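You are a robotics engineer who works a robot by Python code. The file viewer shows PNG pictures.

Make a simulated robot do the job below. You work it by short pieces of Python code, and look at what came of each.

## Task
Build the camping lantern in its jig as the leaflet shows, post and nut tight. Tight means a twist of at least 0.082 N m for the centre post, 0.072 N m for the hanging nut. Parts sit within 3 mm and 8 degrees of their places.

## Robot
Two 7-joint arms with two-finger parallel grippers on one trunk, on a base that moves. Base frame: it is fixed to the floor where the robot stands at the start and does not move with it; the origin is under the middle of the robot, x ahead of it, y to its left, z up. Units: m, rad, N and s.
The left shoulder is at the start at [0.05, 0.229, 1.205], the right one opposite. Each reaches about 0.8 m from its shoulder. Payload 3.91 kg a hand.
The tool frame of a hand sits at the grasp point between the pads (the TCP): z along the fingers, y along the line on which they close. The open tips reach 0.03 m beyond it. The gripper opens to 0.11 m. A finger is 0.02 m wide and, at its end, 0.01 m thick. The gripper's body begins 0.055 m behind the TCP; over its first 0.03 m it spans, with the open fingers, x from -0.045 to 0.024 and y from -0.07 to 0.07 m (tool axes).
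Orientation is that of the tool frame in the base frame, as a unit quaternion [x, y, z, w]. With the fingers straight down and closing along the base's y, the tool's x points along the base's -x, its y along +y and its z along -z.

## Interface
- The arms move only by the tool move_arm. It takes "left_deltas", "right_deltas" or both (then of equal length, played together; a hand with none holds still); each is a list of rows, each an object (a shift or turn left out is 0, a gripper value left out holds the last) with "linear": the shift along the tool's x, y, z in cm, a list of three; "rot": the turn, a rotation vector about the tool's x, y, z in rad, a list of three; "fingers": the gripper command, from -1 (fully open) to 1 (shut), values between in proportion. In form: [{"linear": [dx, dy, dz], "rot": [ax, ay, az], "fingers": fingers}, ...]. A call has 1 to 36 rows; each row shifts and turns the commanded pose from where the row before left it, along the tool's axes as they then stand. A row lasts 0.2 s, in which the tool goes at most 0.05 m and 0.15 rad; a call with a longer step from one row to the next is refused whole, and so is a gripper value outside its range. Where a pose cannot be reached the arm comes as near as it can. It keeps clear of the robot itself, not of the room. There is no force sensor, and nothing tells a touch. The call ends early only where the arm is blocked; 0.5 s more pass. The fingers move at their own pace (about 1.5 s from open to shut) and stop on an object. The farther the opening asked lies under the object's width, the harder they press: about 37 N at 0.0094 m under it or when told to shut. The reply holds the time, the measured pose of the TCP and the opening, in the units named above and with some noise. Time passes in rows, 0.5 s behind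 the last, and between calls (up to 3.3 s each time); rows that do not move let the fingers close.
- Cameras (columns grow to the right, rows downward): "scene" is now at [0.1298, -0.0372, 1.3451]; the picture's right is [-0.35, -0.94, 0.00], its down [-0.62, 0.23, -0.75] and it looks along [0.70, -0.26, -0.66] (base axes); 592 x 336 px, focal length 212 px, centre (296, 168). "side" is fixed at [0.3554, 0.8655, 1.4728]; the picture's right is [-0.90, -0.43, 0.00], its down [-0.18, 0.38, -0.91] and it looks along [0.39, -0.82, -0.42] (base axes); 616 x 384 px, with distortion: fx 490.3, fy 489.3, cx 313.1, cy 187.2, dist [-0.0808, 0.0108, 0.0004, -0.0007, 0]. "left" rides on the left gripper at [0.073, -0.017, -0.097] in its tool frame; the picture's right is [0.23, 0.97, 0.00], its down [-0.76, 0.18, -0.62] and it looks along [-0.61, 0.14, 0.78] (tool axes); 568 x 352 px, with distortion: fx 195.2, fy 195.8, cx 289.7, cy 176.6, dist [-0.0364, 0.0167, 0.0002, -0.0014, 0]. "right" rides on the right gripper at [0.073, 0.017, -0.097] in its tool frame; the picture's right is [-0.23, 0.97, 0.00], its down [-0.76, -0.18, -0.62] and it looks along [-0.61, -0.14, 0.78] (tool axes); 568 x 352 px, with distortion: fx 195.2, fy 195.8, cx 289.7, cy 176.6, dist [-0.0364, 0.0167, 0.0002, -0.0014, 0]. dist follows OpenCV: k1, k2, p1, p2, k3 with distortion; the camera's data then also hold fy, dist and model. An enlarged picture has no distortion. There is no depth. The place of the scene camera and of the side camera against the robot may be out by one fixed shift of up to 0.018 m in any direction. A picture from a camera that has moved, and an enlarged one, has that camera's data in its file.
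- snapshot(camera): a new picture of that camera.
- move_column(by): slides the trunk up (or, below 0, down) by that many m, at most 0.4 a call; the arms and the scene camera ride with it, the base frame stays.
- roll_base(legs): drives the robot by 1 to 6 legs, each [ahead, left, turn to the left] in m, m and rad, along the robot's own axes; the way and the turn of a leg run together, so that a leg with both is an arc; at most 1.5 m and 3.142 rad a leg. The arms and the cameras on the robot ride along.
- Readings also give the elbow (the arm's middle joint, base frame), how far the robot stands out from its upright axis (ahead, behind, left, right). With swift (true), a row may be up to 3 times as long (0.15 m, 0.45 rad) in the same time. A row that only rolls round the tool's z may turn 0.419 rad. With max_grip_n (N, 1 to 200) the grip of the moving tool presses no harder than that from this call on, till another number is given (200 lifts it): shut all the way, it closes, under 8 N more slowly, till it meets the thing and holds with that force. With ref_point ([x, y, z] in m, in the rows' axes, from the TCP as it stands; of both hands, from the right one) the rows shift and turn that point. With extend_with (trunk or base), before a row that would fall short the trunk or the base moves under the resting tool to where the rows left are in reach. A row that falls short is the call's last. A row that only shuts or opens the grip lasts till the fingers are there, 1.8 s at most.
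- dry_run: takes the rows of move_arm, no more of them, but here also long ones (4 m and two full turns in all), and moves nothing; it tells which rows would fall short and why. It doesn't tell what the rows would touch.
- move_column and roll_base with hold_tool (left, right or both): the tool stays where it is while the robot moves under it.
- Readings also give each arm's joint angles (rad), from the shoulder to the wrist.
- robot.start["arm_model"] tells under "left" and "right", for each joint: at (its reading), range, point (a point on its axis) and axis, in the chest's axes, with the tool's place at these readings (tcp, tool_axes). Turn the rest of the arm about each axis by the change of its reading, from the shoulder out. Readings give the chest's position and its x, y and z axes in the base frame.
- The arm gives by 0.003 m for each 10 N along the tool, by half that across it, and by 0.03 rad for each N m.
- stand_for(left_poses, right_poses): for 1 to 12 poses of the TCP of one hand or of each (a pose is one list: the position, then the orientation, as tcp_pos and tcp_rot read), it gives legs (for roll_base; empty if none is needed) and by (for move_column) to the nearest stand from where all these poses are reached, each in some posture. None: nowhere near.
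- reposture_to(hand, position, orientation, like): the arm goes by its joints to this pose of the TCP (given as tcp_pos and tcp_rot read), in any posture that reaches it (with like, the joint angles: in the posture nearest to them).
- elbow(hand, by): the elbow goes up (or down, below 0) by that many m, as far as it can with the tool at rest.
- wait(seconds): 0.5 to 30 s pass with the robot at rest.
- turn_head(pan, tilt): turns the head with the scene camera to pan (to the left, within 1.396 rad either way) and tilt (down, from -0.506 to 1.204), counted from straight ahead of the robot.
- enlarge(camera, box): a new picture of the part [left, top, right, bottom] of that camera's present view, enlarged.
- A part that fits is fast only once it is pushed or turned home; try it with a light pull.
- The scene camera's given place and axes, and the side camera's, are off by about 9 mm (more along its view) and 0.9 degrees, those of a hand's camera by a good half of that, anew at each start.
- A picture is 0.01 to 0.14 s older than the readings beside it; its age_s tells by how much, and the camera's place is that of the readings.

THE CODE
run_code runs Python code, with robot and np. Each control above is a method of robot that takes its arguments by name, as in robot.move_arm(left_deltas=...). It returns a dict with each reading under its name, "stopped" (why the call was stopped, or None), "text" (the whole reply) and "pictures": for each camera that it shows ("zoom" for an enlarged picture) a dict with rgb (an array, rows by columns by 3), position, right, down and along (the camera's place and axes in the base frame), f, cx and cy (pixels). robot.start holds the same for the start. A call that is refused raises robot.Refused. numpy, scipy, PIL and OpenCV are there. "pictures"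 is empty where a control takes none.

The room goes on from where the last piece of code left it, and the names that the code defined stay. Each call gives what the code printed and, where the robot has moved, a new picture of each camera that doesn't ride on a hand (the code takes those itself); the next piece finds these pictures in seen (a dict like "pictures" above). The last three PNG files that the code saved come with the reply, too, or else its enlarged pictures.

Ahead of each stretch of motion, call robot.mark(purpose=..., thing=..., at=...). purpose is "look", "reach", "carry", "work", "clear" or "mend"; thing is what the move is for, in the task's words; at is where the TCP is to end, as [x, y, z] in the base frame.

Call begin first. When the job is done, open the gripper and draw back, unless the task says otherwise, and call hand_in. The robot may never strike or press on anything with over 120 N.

Request:
begin()

```text
The code runs in /workdir/runs/start0.
time: 0.0
left_tcp_pos: [0.4534, 0.0725, 1.072]
left_tcp_rot: [-0.001, 1.0, 0.0, 0.0]
left_width: 0.1102
left_joint angles: [1.716, 0.459, -1.576, 1.681, -1.435, 1.614, -1.918]
left_elbow: [0.3376, 0.3499, 1.2468]
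right_tcp_pos: [0.25, -0.5286, 1.0783]
right_tcp_rot: [-0.001, 1.0, 0.0, -0.001]
right_width: 0.1099
right_joint angles: [1.943, -0.012, 1.62, 1.99, 1.244, 1.384, 1.204]
right_elbow: [0.339, -0.2456, 1.3178]
trunk travel left (down, up): [-0.425, 0.078]
robot x, y, heading: [-0.0024, 0.0025, 0.001]
stands out: [0.499, 0.295, 0.405, 0.598]
chest position: [-0.0004, 0.0007, 1.2056]
chest axes: [[1.0, 0.0, 0.0], [0.0, 1.0, 0.0], [0.0, 0.0, 1.0]]
head pan, tilt: [-0.354, 0.723]
at 0 s; pictures: scene, side
```

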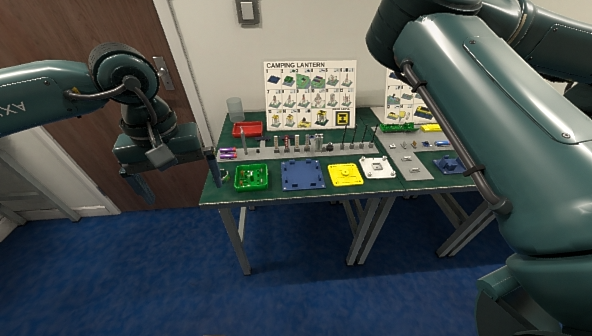

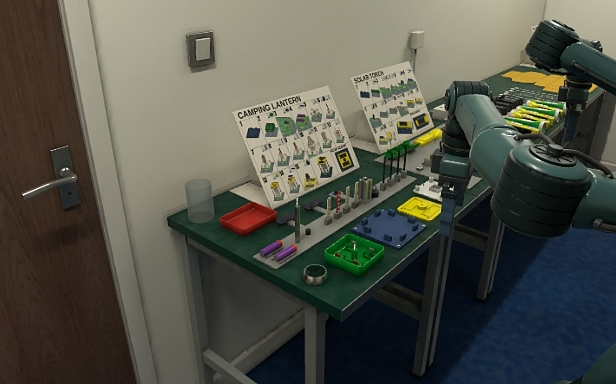

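```python
from PIL import Image
import json
print({k:(v if k not in('pictures','arm_model','text') else '...') for k,v in robot.start.items()})
print(robot.start['arm_model'])
def save(p,name):
    Image.fromarray(np.asarray(p['rgb']).astype(np.uint8)).save(name)
r=robot.enlarge(camera='scene',box=[258,55,362,135]); z=r['pictures']['zoom']; print({k:v for k,v in z.items() if k!='rgb'}, z['rgb'].shape); save(z,'a.png')
r=robot.enlarge(camera='side',box=[228,80,364,210]); save(r['pictures']['zoom'],'b.png')
r=robot.enlarge(camera='scene',box=[200,90,410,205]); save(r['pictures']['zoom'],'c.png')
```

```text
{'stopped': None, 'text': '...', 'time': 0.0, 'left_tcp_pos': [0.4534, 0.0725, 1.072], 'left_tcp_rot': [-0.001, 1.0, 0.0, 0.0], 'left_width': 0.1102, 'left_joint angles': [1.716, 0.459, -1.576, 1.681, -1.435, 1.614, -1.918], 'left_elbow': [0.3376, 0.3499, 1.2468], 'right_tcp_pos': [0.25, -0.5286, 1.0783], 'right_tcp_rot': [-0.001, 1.0, 0.0, -0.001], 'right_width': 0.1099, 'right_joint angles': [1.943, -0.012, 1.62, 1.99, 1.244, 1.384, 1.204], 'right_elbow': [0.339, -0.2456, 1.3178], 'trunk travel left (down, up)': [-0.425, 0.078], 'robot x, y, heading': [-0.0024, 0.0025, 0.001], 'stands out': [0.499, 0.295, 0.405, 0.598], 'chest position': [-0.0004, 0.0007, 1.2056], 'chest axes': [[1.0, 0.0, 0.0], [0.0, 1.0, 0.0], [0.0, 0.0, 1.0]], 'head pan, tilt': [-0.354, 0.723], 'pictures': '...', 'arm_model': '...'}
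{'left': {'at': [1.71583, 0.4592, -1.57656, 1.6804, -1.43501, 1.6146, -1.91759], 'range': [[-1.15192, 2.96706], [-0.40143, 2.56563], [-2.56563, 2.56563], [0.03491, 2.51327], [-2.86234, 2.86234], [-2.00713, 2.00713], [-3.00197, 3.00197]], 'point': [[0.05, 0.1646, 0.0], [0.05, 0.229, 0.0], [0.1325, 0.2702, 0.012], [0.3338, 0.3485, 0.0413], [0.385, 0.2651, 0.0482], [0.4543, 0.0735, 0.0571], [0.4543, 0.0734, 0.0021]], 'axis': [[0.0, -1.0, 0.0], [-0.1445, 0.0, 0.9895], [-0.887, -0.4432, -0.1295], [0.1419, 0.0052, -0.9899], [-0.3397, 0.9395, -0.0438], [0.9404, 0.34, -0.0001], [0.0001, 0.0, 1.0]], 'slides': [False, False, False, False, False, False, False], 'tcp': [0.4542, 0.0734, -0.1329], 'tool_axes': [[-1.0, -0.0001, 0.0001], [-0.0001, 1.0, 0.0], [-0.0001, 0.0, -1.0]]}, 'right': {'at': [1.94342, -0.01187, 1.61984, 1.99002, 1.2439, 1.3837, 1.20375], 'range': [[-1.15192, 2.96706], [-0.40143, 2.56563], [-2.56563, 2.56563], [0.03491, 2.51327], [-2.86234, 2.86234], [-2.00713, 2.00713], [-3.00197, 3.00197]], 'point': [[0.05, -0.1646, 0.0], [0.05, -0.229, 0.0], [0.1366, -0.2279, 0.0338], [0.3393, -0.2453, 0.112], [0.3227, -0.3412, 0.1005], [0.2508, -0.5283, 0.0625], [0.2508, -0.5283, 0.0075]], 'axis': [[0.0, -1.0, 0.0], [0.364, 0.0, -0.9314], [0.9313, 0.0119, 0.364], [0.363, 0.049, -0.9305], [-0.3526, -0.9171, -0.1859], [0.9334, -0.3589, 0.0002], [0.0001, -0.0002, -1.0]], 'slides': [False, False, False, False, False, False, False], 'tcp': [0.2508, -0.5284, -0.1275], 'tool_axes': [[-1.0, 0.0, -0.0001], [0.0, 1.0, -0.0002], [0.0001, -0.0002, -1.0]]}}
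{'position': array([ 0.1298, -0.0372,  1.3451]), 'right': array([-0.3473, -0.9377,  0.    ]), 'down': array([-0.6204,  0.2298, -0.7498]), 'along': array([ 0.7031, -0.2604, -0.6616]), 'f': 891.5, 'cx': 237.2, 'cy': 474.6, 'age_s': 0.048} (336, 592, 3)
at 0 s; pictures: a.png, b.png, c.png
```

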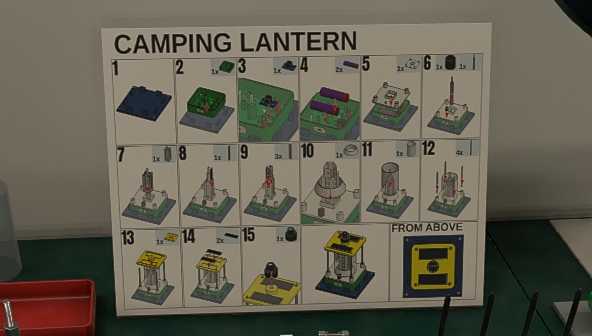

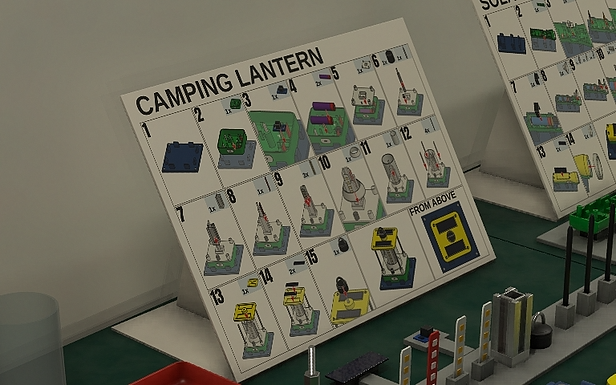

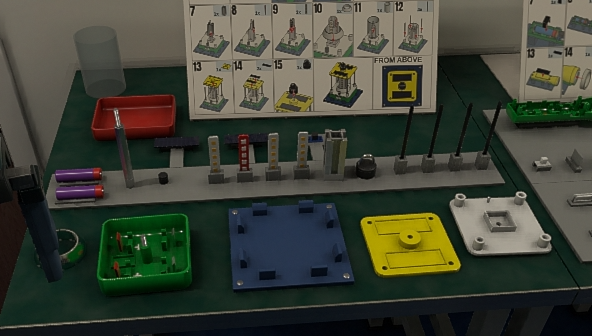

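```python
def zoom(cam,box,name=None):
    z=robot.enlarge(camera=cam,box=[float(b) for b in box])['pictures']['zoom']
    if name: save(z,name)
    return z
def mosaic(zs,name,cols=2,scale=1):
    ims=[np.asarray(z['rgb'] if isinstance(z,dict) else z).astype(np.uint8) for z in zs]
    h=max(i.shape[0] for i in ims); w=max(i.shape[1] for i in ims)
    rows=(len(ims)+cols-1)//cols
    M=np.zeros((rows*h,cols*w,3),np.uint8)
    for k,i in enumerate(ims):
        M[(k//cols)*h:(k//cols)*h+i.shape[0],(k%cols)*w:(k%cols)*w+i.shape[1]]=i
    im=Image.fromarray(M)
    if scale!=1: im=im.resize((int(im.width*scale),int(im.height*scale)),Image.LANCZOS)
    im.save(name)
mosaic([zoom('side',b) for b in ([230,100,332,164],[280,85,382,149],[240,145,342,209],[285,125,387,189])],'a.png',2,1.3)
mosaic([zoom('side',b) for b in ([240,200,342,264],[300,165,402,229],[290,230,392,294],[350,185,452,249])],'b.png',2,1.3)
mosaic([zoom('scene',b) for b in ([205,135,304,191],[275,135,374,191],[325,120,424,176],[215,90,314,146])],'c.png',2,1.3)
```

```text
at 0 s; pictures: a.png, b.png, c.png
```

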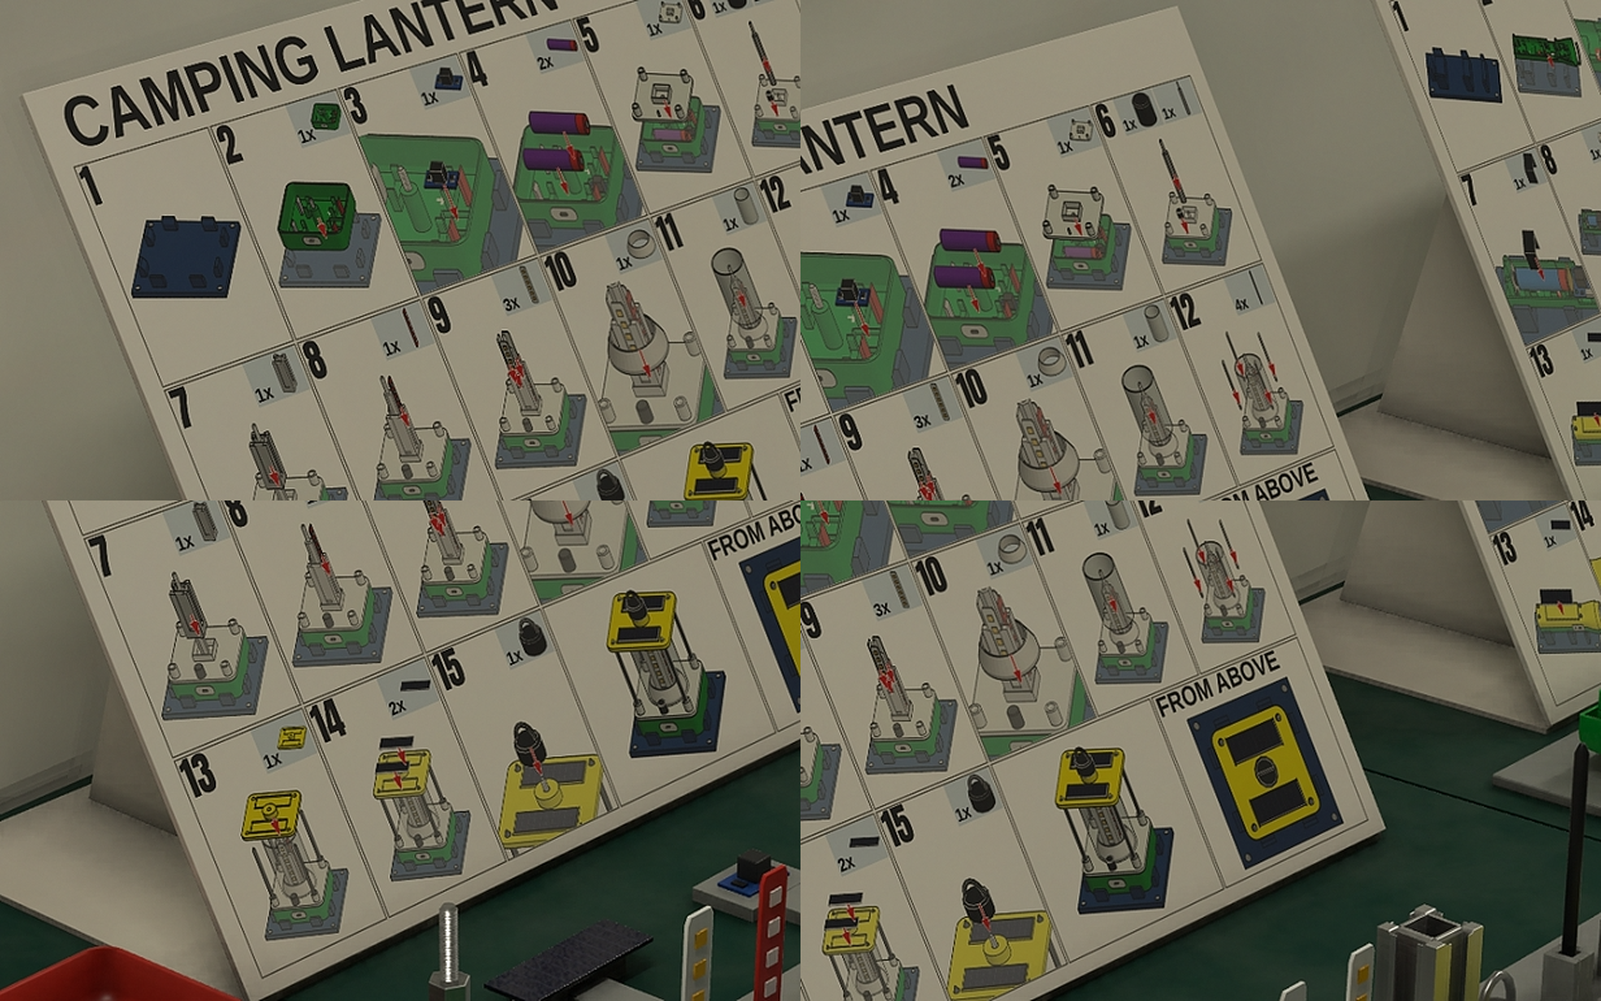

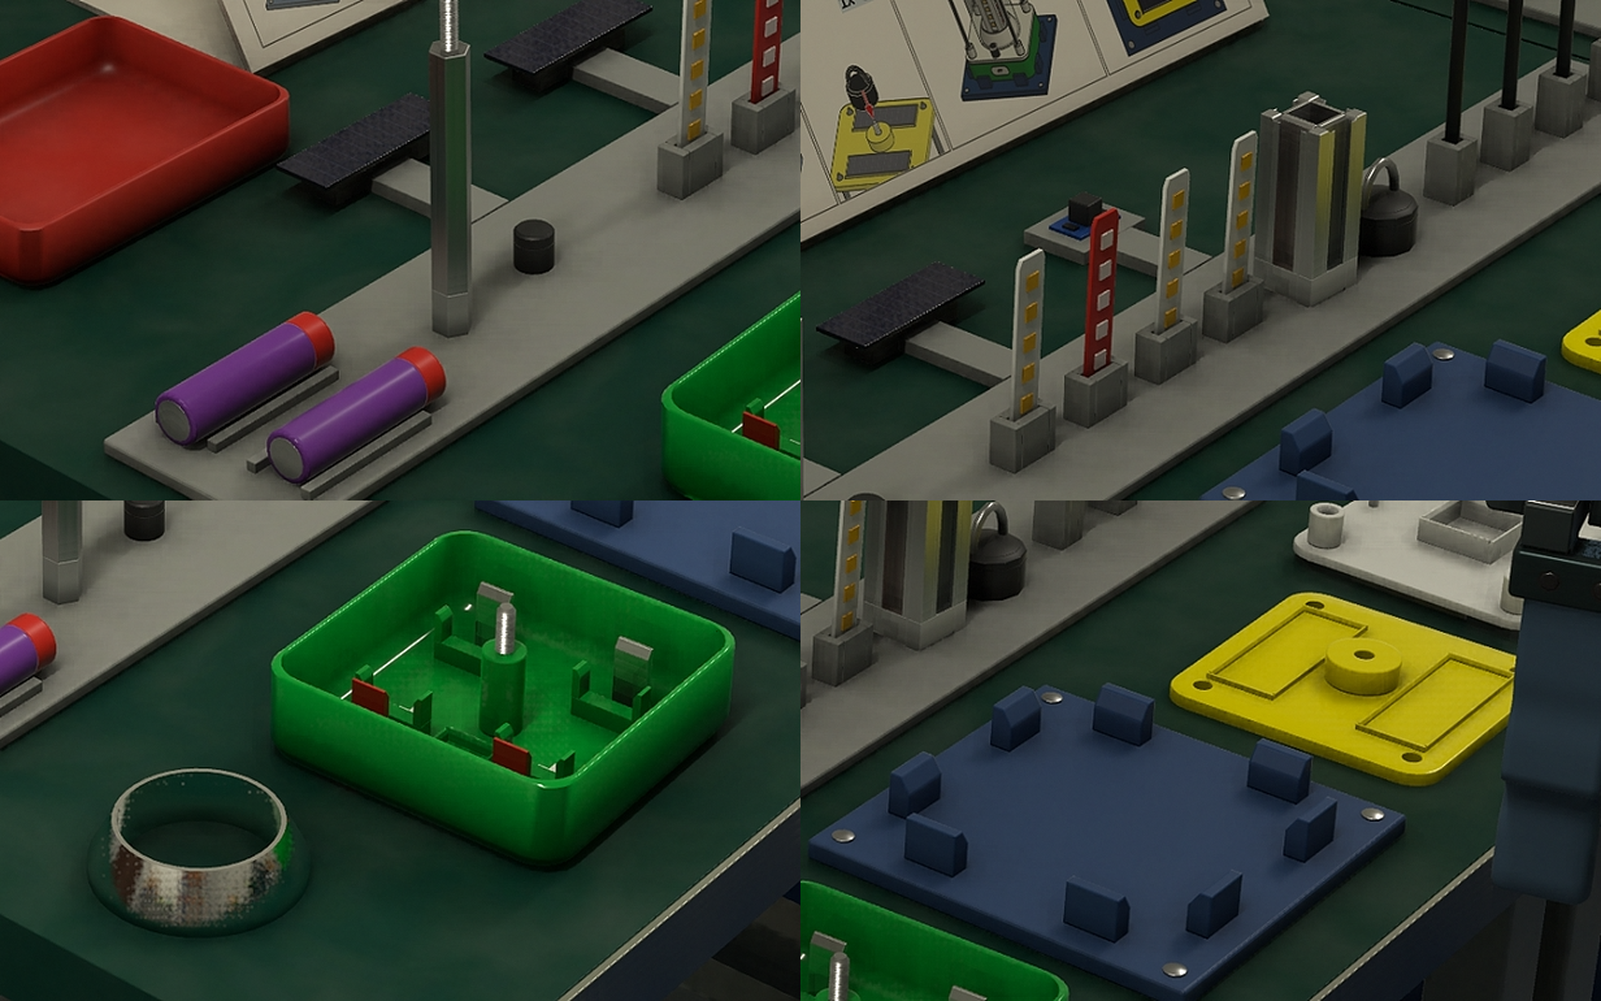

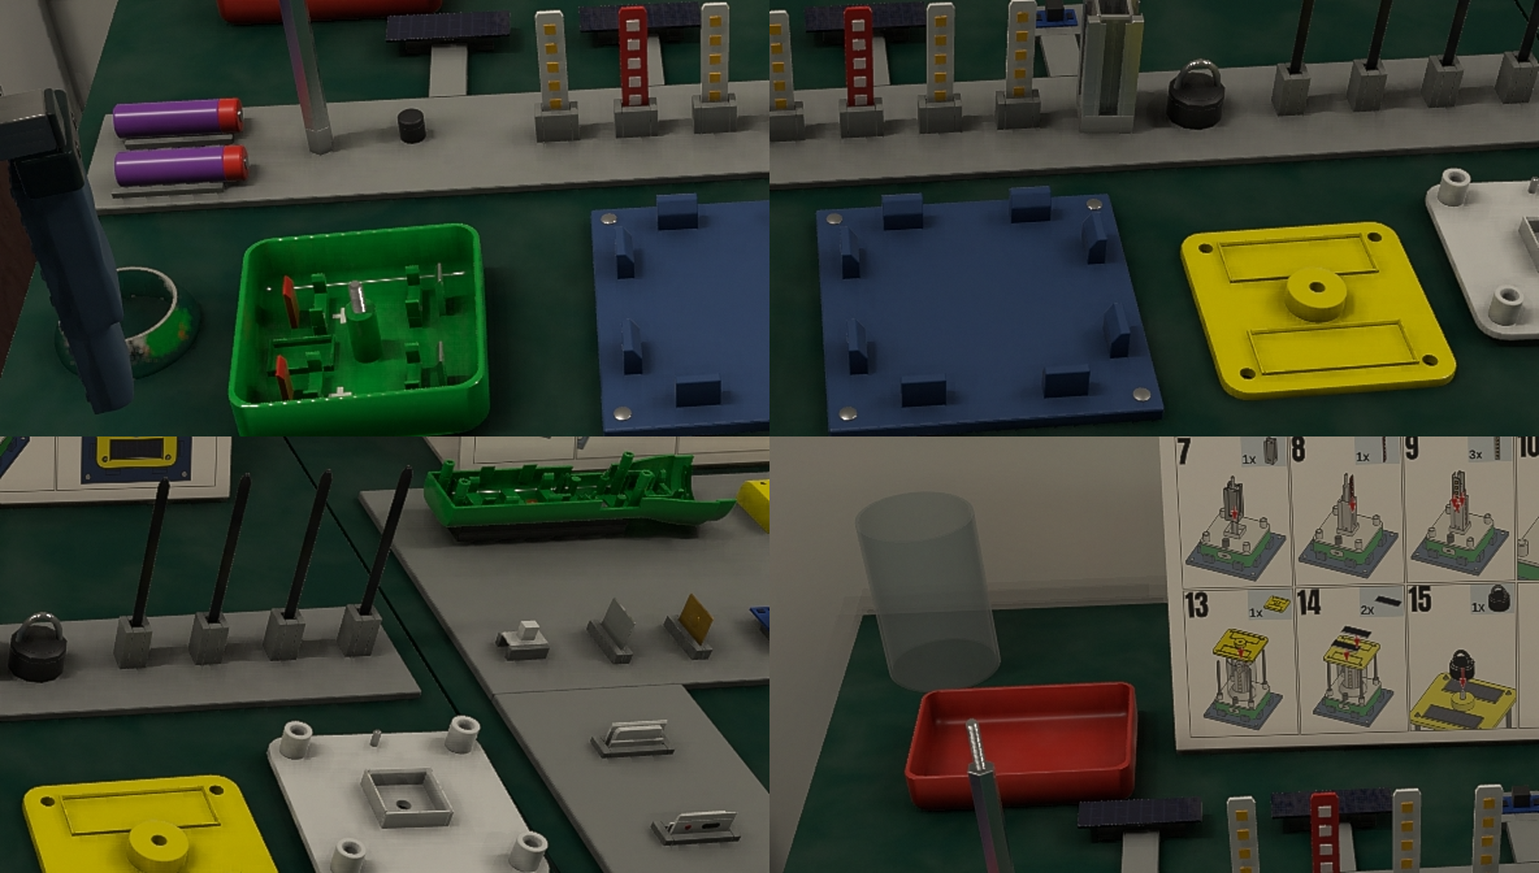

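```python
import time, cv2
from scipy.spatial.transform import Rotation as Rot
np.set_printoptions(precision=4,suppress=True,linewidth=160)
def ray(p,u,v):
    f=p['f']; fy=p.get('fy',f)
    x=(u-p['cx'])/f; y=(v-p['cy'])/fy
    if p.get('dist') is not None:
        K=np.array([[f,0,p['cx']],[0,fy,p['cy']],[0,0,1.]])
        x,y=cv2.undistortPoints(np.array([[[u,v]]],float),K,np.array(p['dist'],float))[0,0]
    d=x*np.array(p['right'])+y*np.array(p['down'])+np.array(p['along'])
    return np.array(p['position'],float),d/np.linalg.norm(d)
def tri(obs):
    A=np.zeros((3,3));b=np.zeros(3);R=[ray(*o) for o in obs]
    for o,d in R:
        M=np.eye(3)-np.outer(d,d);A+=M;b+=M@o
    X=np.linalg.solve(A,b)
    return X,[float(np.linalg.norm(np.cross(X-o,d))) for o,d in R]
def onz(p,u,v,z):
    o,d=ray(p,u,v); return o+d*(z-o[2])/d[2]
def proj(p,X):
    X=np.atleast_2d(X)-np.array(p['position'])
    x=X@np.array(p['right']);y=X@np.array(p['down']);z=X@np.array(p['along'])
    x=x/z;y=y/z
    if p.get('dist') is not None:
        k1,k2,p1,p2,k3=p['dist'];r2=x*x+y*y;s=1+k1*r2+k2*r2**2+k3*r2**3
        x,y=x*s+2*p1*x*y+p2*(r2+2*x*x),y*s+p1*(r2+2*y*y)+2*p2*x*y
    return np.stack([x*p['f']+p['cx'],y*p.get('fy',p['f'])+p['cy']],-1).squeeze()
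S0=robot.start['pictures']['scene'];D0=robot.start['pictures']['side']
print({k:v for k,v in D0.items() if k!='rgb'})
zs=zoom('scene',[275,148,335,198],'a.png'); zd=zoom('side',[345,200,435,256],'b.png')
print({k:v for k,v in zs.items() if k!='rgb'});print({k:v for k,v in zd.items() if k!='rgb'})
for n,a,b in [('tablecornerFL',(199,205),(340,314)),('posttop',(242,131),(297,201)),('globe top',(234,100),(198,184)),('jigFL',(283,190),(396,248)),('jigFR',(324,188),(426,226))]:
    print(n,tri([(S0,*a),(D0,*b)]))
```

```text
{'position': array([0.3554, 0.8655, 1.4728]), 'right': array([-0.9048, -0.4258,  0.    ]), 'down': array([-0.1809,  0.3844, -0.9053]), 'along': array([ 0.3854, -0.8191, -0.4249]), 'f': 490.3, 'cx': 313.1, 'cy': 187.2, 'fy': 489.3, 'dist': array([-0.0808,  0.0108,  0.0004, -0.0007,  0.    ]), 'model': 'radial', 'age_s': 0.045}
{'position': array([ 0.1298, -0.0372,  1.3451]), 'right': array([-0.3473, -0.9377,  0.    ]), 'down': array([-0.6204,  0.2298, -0.7498]), 'along': array([ 0.7031, -0.2604, -0.6616]), 'f': 1426.4, 'cx': 235.5, 'cy': 134.4, 'age_s': 0.048}
{'position': array([0.3554, 0.8655, 1.4728]), 'right': array([-0.9048, -0.4258,  0.    ]), 'down': array([-0.1809,  0.3844, -0.9053]), 'along': array([ 0.3854, -0.8191, -0.4249]), 'f': 3325.4, 'cx': -216.7, 'cy': -86.4, 'age_s': 0.045}
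tablecornerFL (array([0.6502, 0.1066, 0.7976]), [0.00026295472270895196, 0.0002629547227090392])
posttop (array([ 0.8456, -0.0874,  0.9279]), [0.004644105252626331, 0.004644105252626656])
globe top (array([ 1.1574, -0.0988,  0.9131]), [0.0003352892842321251, 0.0003352892842322301])
jigFL (array([ 0.6099, -0.1677,  0.8115]), [0.002903797388299019, 0.0029037973882990375])
jigFR (array([ 0.5658, -0.3006,  0.8168]), [0.0031478721482276423, 0.003147872148227737])
at 0 s; pictures: a.png, b.png
```

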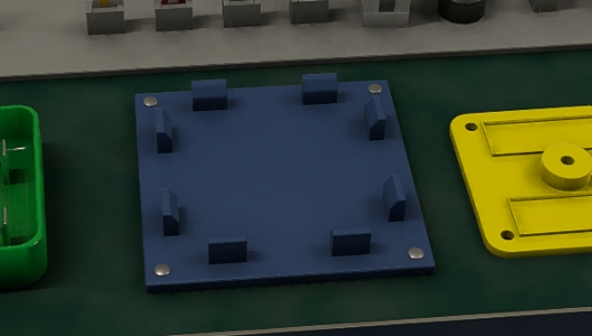

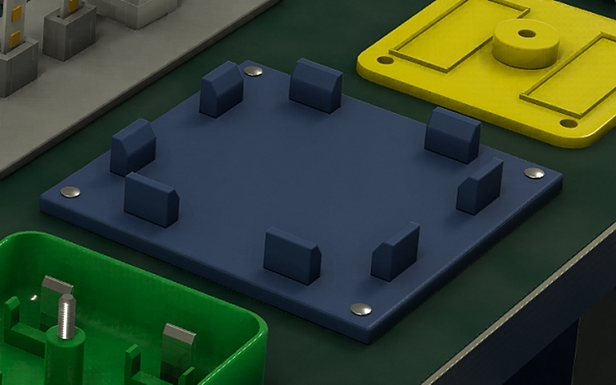

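```python
P={}
for n,a,b in [('FL',(162,270),(361,309)),('FR',(415,253),(534,173)),('BL',(151,101),(70,191)),('BR',(375,89),(253,71)),('capc',(567,160),(526,34))]:
    P[n],e=tri([(zs,*a),(zd,*b)]);print(n,P[n],e)
c=(P['FL']+P['FR']+P['BL']+P['BR'])/4
ax=(P['BL']+P['BR']-P['FL']-P['FR'])/2; ay=(P['BL']+P['FL']-P['BR']-P['FR'])/2
print(c,ax,ay,np.linalg.norm(ax),np.linalg.norm(ay),np.arctan2(ax[1],ax[0]),np.arctan2(-ay[0],ay[1]))
th=(np.arctan2(ax[1],ax[0])+np.arctan2(-ay[0],ay[1]))/2
Rz=lambda t:np.array([[np.cos(t),-np.sin(t),0],[np.sin(t),np.cos(t),0],[0,0,1]])
zt=0.803
for n,uv,z in [('base',(251,181),zt),('ring',(222,176),zt),('cap',(346,174),zt),('deck',(377,168),zt),('bat1',(228,151),zt+.012),('bat2',(228,156),zt+.012),('post',(246,154),zt),('knob',(258,152),zt),('strip1',(276,152),zt),('strip4',(307,150),zt),('sink',(319,151),zt),('nut',(330,150),zt),('rod1',(342,149),zt),('rod4',(371,147),zt),('pan1',(262,139),zt+.015),('pan2',(288,138),zt+.015),('pcb',(312,137),zt+.01),('globe',(237,119),zt),('tableFL',(199,205),zt),('tableFR',(410,193),zt),('leafL',(267,131),zt),('leafR',(355,128),zt)]:
    X=onz(S0,*uv,z);print(n,X,Rz(th).T@(X-c))
```

```text
FL [ 0.6082 -0.1748  0.8177] [0.0015466796051445244, 0.0015466796051444652]
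FR [ 0.574  -0.2995  0.819 ] [0.0019866840558309213, 0.0019866840558311408]
BL [ 0.7363 -0.21    0.818 ] [0.0015576343008200091, 0.0015576343008199063]
BR [ 0.7017 -0.3355  0.8185] [0.0021196466364528225, 0.0021196466364528407]
capc [ 0.6034 -0.4041  0.8254] [0.002301499123775793, 0.0023014991237759685]
[ 0.655  -0.2549  0.8183] [ 0.1279 -0.0356 -0.0001] [ 0.0344  0.1251 -0.0009] 0.13273258268971458 0.12971531457602825 -0.2715959935168109 -0.26853928325204235
base [ 0.6958 -0.0736  0.803 ] [-0.0091  0.1856 -0.0153]
ring [0.7591 0.0218 0.803 ] [ 0.0264  0.2945 -0.0153]
cap [ 0.6092 -0.4141  0.803 ] [-0.0017 -0.1656 -0.0153]
deck [ 0.5973 -0.5437  0.803 ] [ 0.0214 -0.2937 -0.0153]
bat1 [ 0.8912 -0.0182  0.815 ] [ 0.1644  0.2912 -0.0033]
bat2 [ 0.857  -0.0141  0.815 ] [ 0.1304  0.286  -0.0033]
post [ 0.8611 -0.0856  0.803 ] [ 0.1534  0.2181 -0.0153]
knob [ 0.8573 -0.1356  0.803 ] [ 0.1631  0.1689 -0.0153]
strip1 [ 0.8309 -0.2069  0.803 ] [ 0.1567  0.0933 -0.0153]
strip4 [ 0.7985 -0.335   0.803 ] [ 0.1596 -0.0388 -0.0153]
sink [ 0.7743 -0.38    0.803 ] [ 0.1483 -0.0887 -0.0153]
nut [ 0.7644 -0.427   0.803 ] [ 0.1513 -0.1367 -0.0153]
rod1 [ 0.7529 -0.4787  0.803 ] [ 0.1541 -0.1895 -0.0153]
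rod4 [ 0.722  -0.6042  0.803 ] [ 0.1578 -0.3187 -0.0153]
pan1 [ 0.9249 -0.1707  0.818 ] [ 0.2376  0.1532 -0.0003]
pan2 [ 0.8924 -0.2815  0.818 ] [ 0.2358  0.0377 -0.0003]
pcb [ 0.8695 -0.3886  0.813 ] [ 0.2423 -0.0716 -0.0053]
globe [ 1.176  -0.0958  0.803 ] [ 0.4596  0.2923 -0.0153]
tableFL [0.6455 0.1052 0.803 ] [-0.1053  0.3445 -0.0153]
tableFR [ 0.4504 -0.5699  0.803 ] [-0.1131 -0.3581 -0.0153]
leafL [ 1.0065 -0.2132  0.803 ] [ 0.3276  0.134  -0.0153]
leafR [ 0.8835 -0.6251  0.803 ] [ 0.319  -0.2958 -0.0153]
at 0 s; pictures: none, as the robot has not moved
```

```python
def big(cam,box,mag=6,n=1):
    """tile enlargements into one undistorted picture; box in pixels of the plain view"""
    W,H={'scene':(592,336),'side':(616,384),'left':(568,352),'right':(568,352)}[cam]
    w,h=W/mag,H/mag
    l,t,r,b=box
    nx=max(1,int(np.ceil((r-l-w)/(w*0.88)))+1); ny=max(1,int(np.ceil((b-t-h)/(h*0.88)))+1)
    xs=np.linspace(l,r-w,nx) if nx>1 else [(l+r-w)/2]; ys=np.linspace(t,b-h,ny) if ny>1 else [(t+b-h)/2]
    T=[]
    for y in ys:
        for x in xs:
            x=min(max(x,0),W-w); y=min(max(y,0),H-h)
            for k in range(n): T.append(zoom(cam,[x,y,x+w,y+h]))
    f=float(np.median([z['f'] for z in T]))
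    x0=min(-z['cx']*f/z['f'] for z in T); y0=min(-z['cy']*f/z['f'] for z in T)
    x1=max((W-z['cx'])*f/z['f'] for z in T); y1=max((H-z['cy'])*f/z['f'] for z in T)
    OW,OH=int(x1-x0),int(y1-y0)
    acc=np.zeros((OH,OW,3),np.float32); wt=np.zeros((OH,OW),np.float32)
    for z in T:
        s=f/z['f']; M=np.array([[s,0,-z['cx']*s-x0],[0,s,-z['cy']*s-y0]])
        im=np.asarray(z['rgb']).astype(np.float32); m=np.ones(im.shape[:2],np.float32)
        acc+=cv2.warpAffine(im,M,(OW,OH),flags=cv2.INTER_LINEAR); wt+=cv2.warpAffine(m,M,(OW,OH),flags=cv2.INTER_LINEAR)
    out={'rgb':np.clip(acc/np.maximum(wt,1e-3)[...,None],0,255).astype(np.uint8),'f':f,'cx':-x0,'cy':-y0,'cam':cam}
    for k in('position','right','down','along'): out[k]=np.mean([z[k] for z in T],0)
    return out
L=big('side',[228,80,364,212],n=3); print(L['rgb'].shape,L['f']); save(L,'a.png')
zoom('side',[150,250,616,384],'b.png')
zoom('scene',[180,170,500,336],'c.png')
for b in ([100,100,198.67,156],[100.5,100.5,199.17,156.5],[100,100,150,128]):
    z=zoom('scene',b);print(z['f'],z['cx'],z['cy'],z['position'],z['along'])
```

```text
(794, 819, 3) 2930.2
1273.2 1175.6 407.9 [ 0.1298 -0.0372  1.3451] [ 0.7031 -0.2604 -0.6616]
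1273.2 1172.6 404.9 [ 0.1298 -0.0372  1.3451] [ 0.7031 -0.2604 -0.6616]
2513.2 2320.6 807.4 [ 0.1298 -0.0372  1.3451] [ 0.7031 -0.2604 -0.6616]
at 0 s; pictures: a.png, b.png, c.png
```

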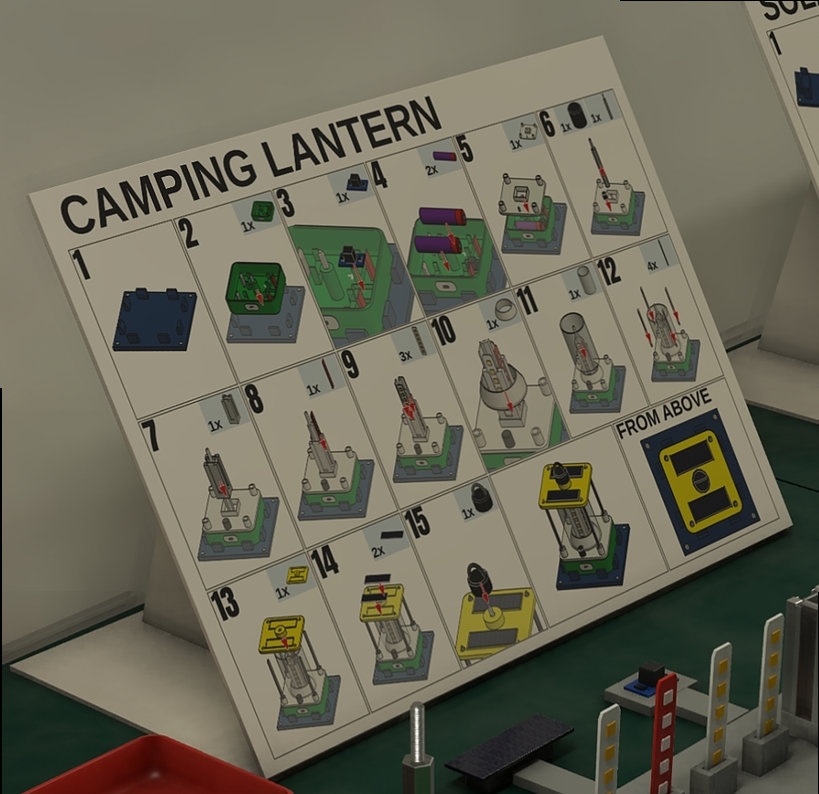

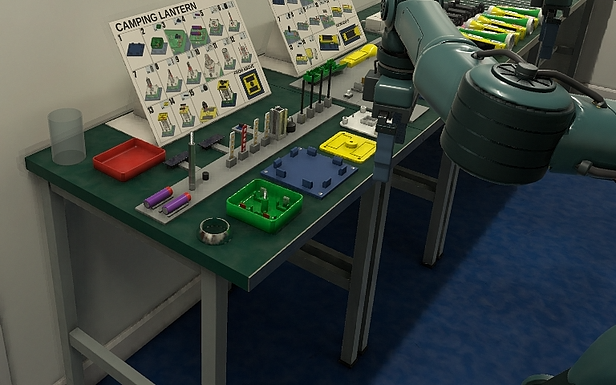

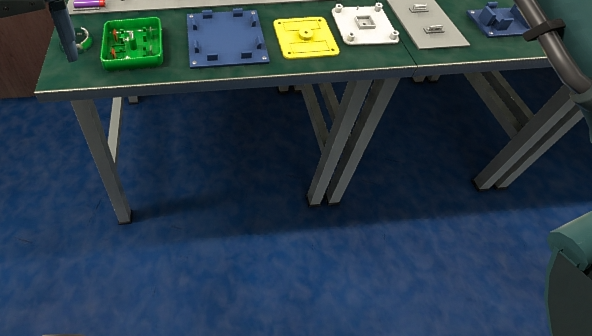

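```python
src=np.float32([[29,194],[604,36],[793,526],[270,779]])
Wd,Hd=2400,1800
Hm=cv2.getPerspectiveTransform(src,np.float32([[0,0],[Wd,0],[Wd,Hd],[0,Hd]]))
LR=cv2.warpPerspective(L['rgb'],Hm,(Wd,Hd),flags=cv2.INTER_CUBIC)
LR=np.clip(LR.astype(float)*1.6,0,255).astype(np.uint8)
Image.fromarray(LR[200:1260,50:1250]).save('a.png');Image.fromarray(LR[200:1260,1170:2370]).save('b.png');Image.fromarray(LR[1200:1780,50:2370]).resize((1740,435)).save('c.png')
```

```text
at 0 s; pictures: a.png, b.png, c.png
```

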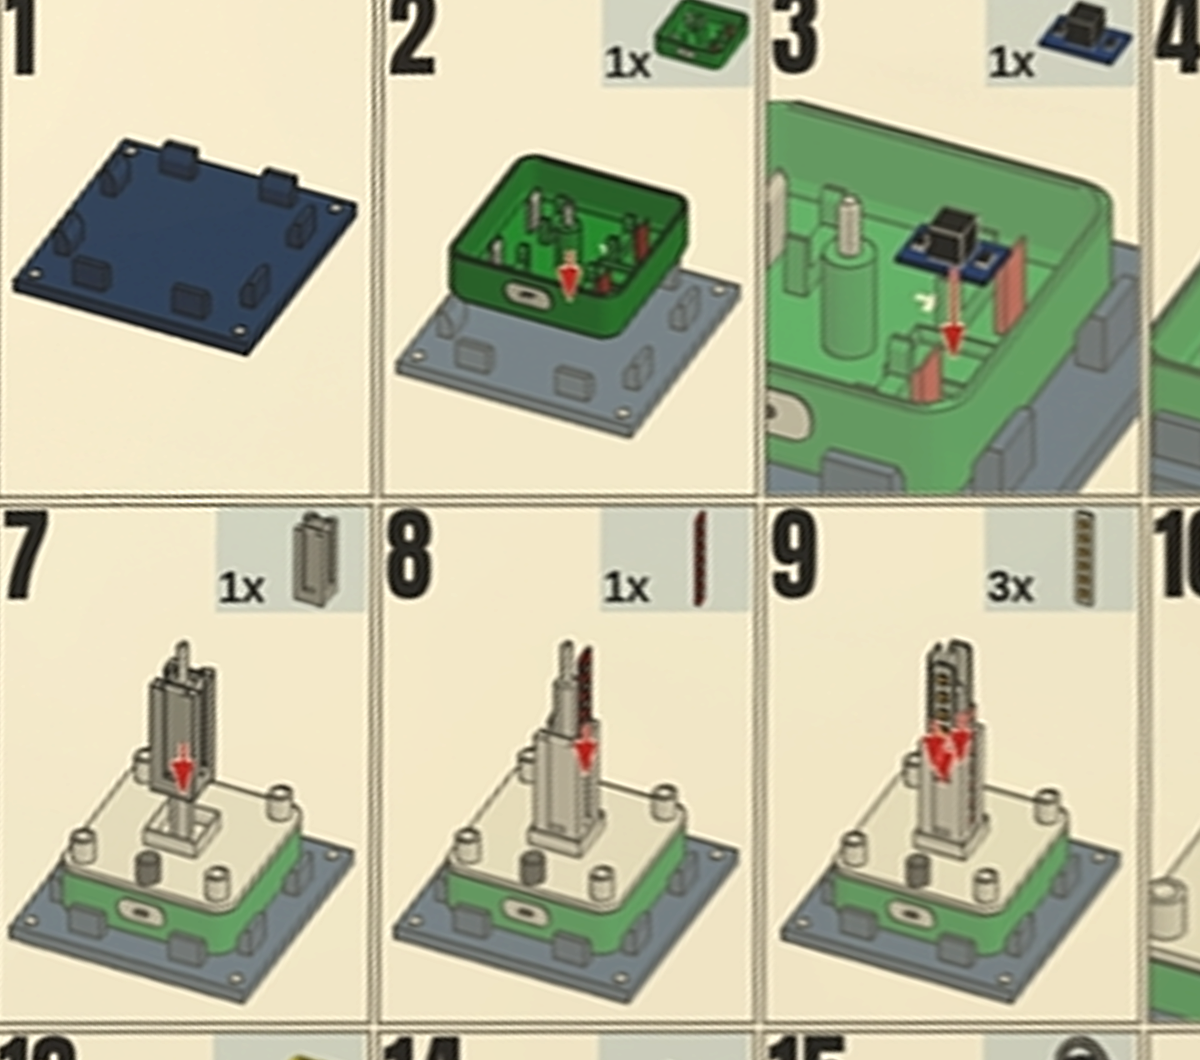

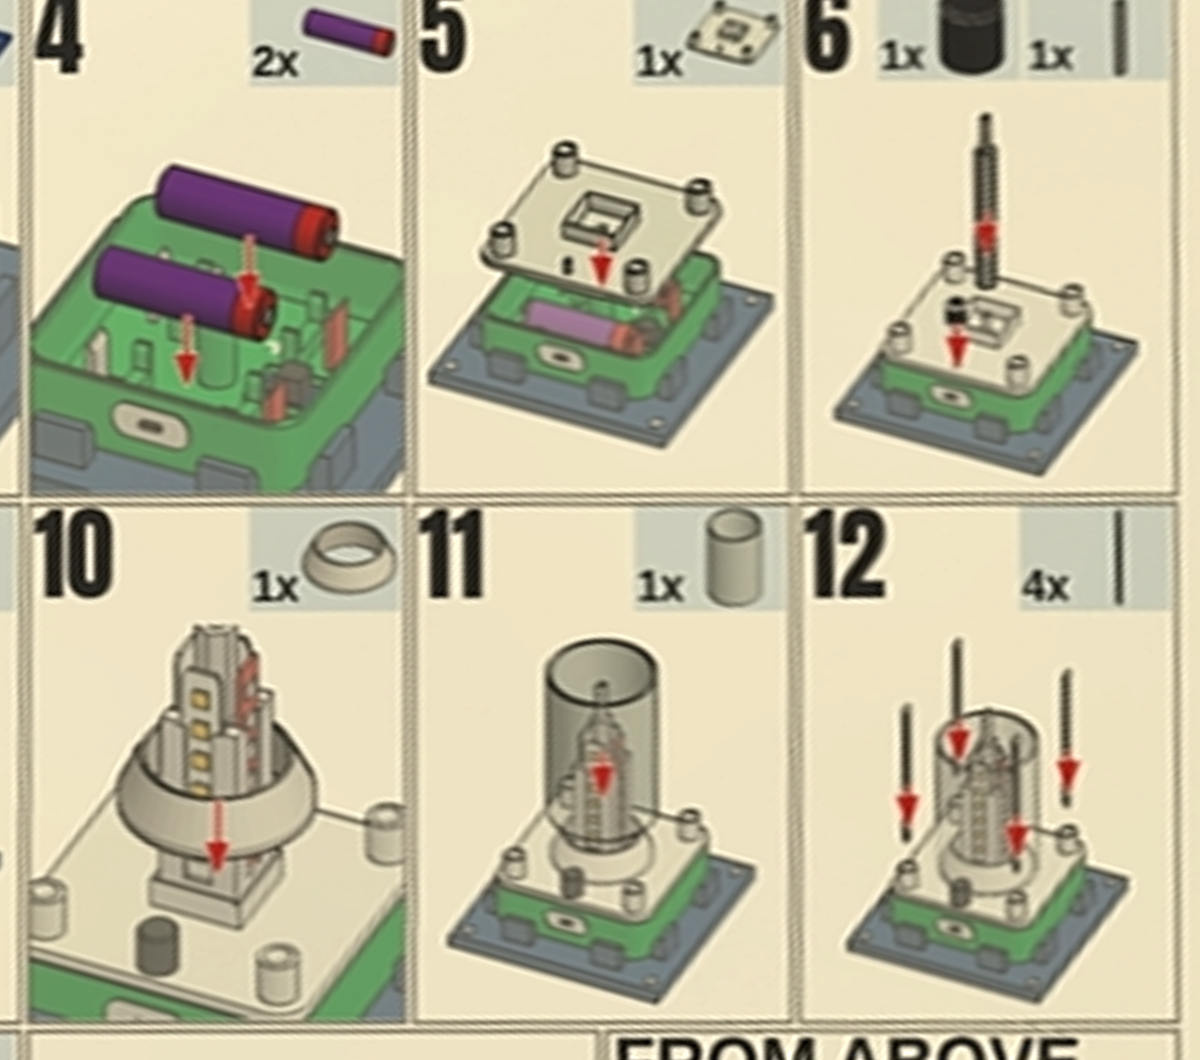

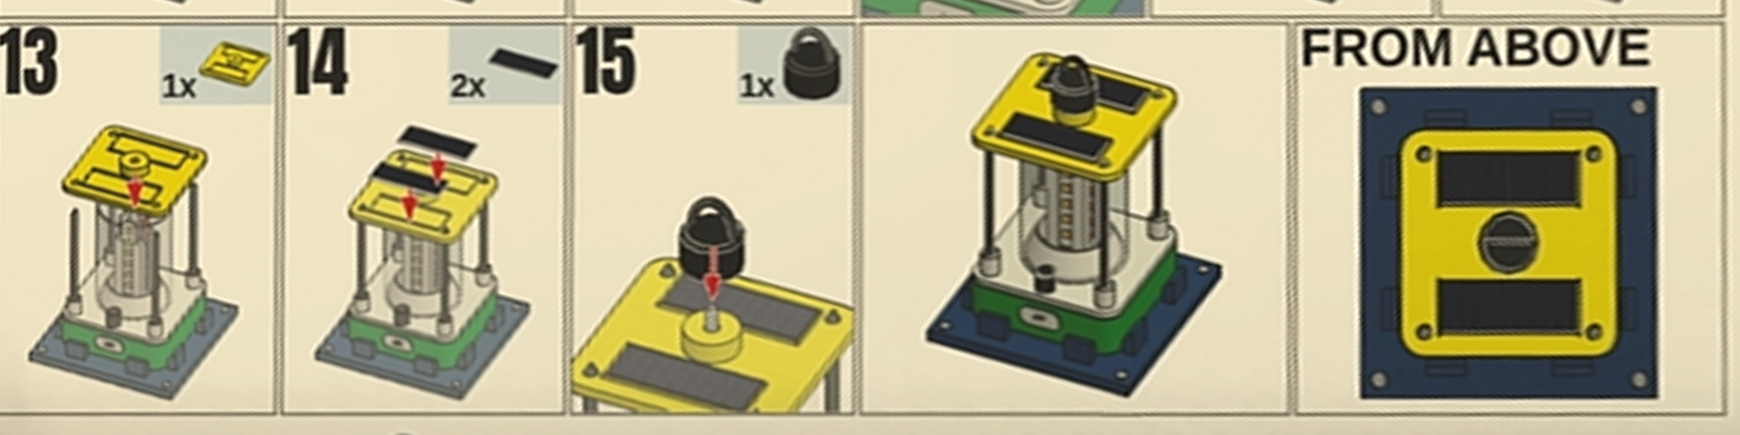

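```python
r=robot.snapshot(camera='left'); print({k:v for k,v in r.items() if k!='pictures'}); pl=r['pictures']['left']; print({k:v for k,v in pl.items() if k!='rgb'})
pr=robot.snapshot(camera='right')['pictures']['right']
mosaic([pl,pr],'a.png',2,1.4)
for i in range(4):
    r=robot.snapshot(camera='left'); p=r['pictures']['left']; print(r.get('time'),r.get('left_tcp_pos'),r.get('left_tcp_rot'),p['position'],p['along'],p['age_s'])
print([m for m in dir(robot) if not m.startswith('_')])
```

```text
{'stopped': None, 'text': 'taken', 'taken': ''}
{'position': array([0.3828, 0.0557, 1.1679]), 'right': array([-0.2285,  0.9735, -0.0008]), 'down': array([0.761 , 0.1791, 0.6235]), 'along': array([ 0.6071,  0.1418, -0.7818]), 'f': 195.2, 'cx': 289.7, 'cy': 176.6, 'fy': 195.8, 'dist': array([-0.0364,  0.0167,  0.0002, -0.0014,  0.    ]), 'model': 'radial', 'age_s': 0.052}
None None None [0.3828 0.0557 1.1679] [ 0.6071  0.1418 -0.7818] 0.052
None None None [0.3828 0.0557 1.1679] [ 0.6071  0.1418 -0.7818] 0.052
None None None [0.3828 0.0557 1.1679] [ 0.6071  0.1418 -0.7818] 0.052
None None None [0.3828 0.0557 1.1679] [ 0.6071  0.1418 -0.7818] 0.052
['Refused', 'start']
at 0 s; pictures: a.png
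```

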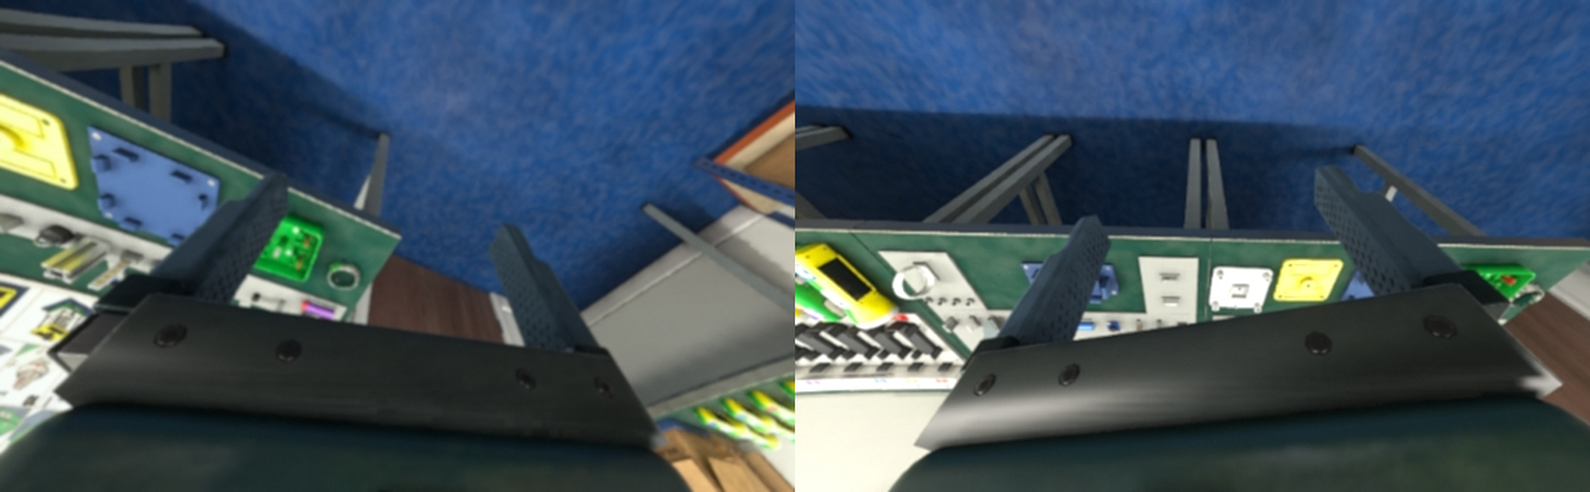

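```python
G1=big('side',[415,130,505,250]);G2=big('scene',[100,110,235,210]);
mosaic([G1,G2],'a.png',2)
H1=big('left',[40,80,300,250]); save(H1,'b.png')
H2=big('right',[150,100,480,270]); save(H2,'c.png')
print({k:v for k,v in H1.items() if k!='rgb'})
```

```text
{'f': 1149.5, 'cx': 1489.0884870719776, 'cy': 577.3210244715377, 'cam': 'left', 'position': array([0.3828, 0.0557, 1.1679]), 'right': array([-0.2285,  0.9735, -0.0008]), 'down': array([0.761 , 0.1791, 0.6235]), 'along': array([ 0.6071,  0.1418, -0.7818])}
at 0 s; pictures: a.png, b.png, c.png
```

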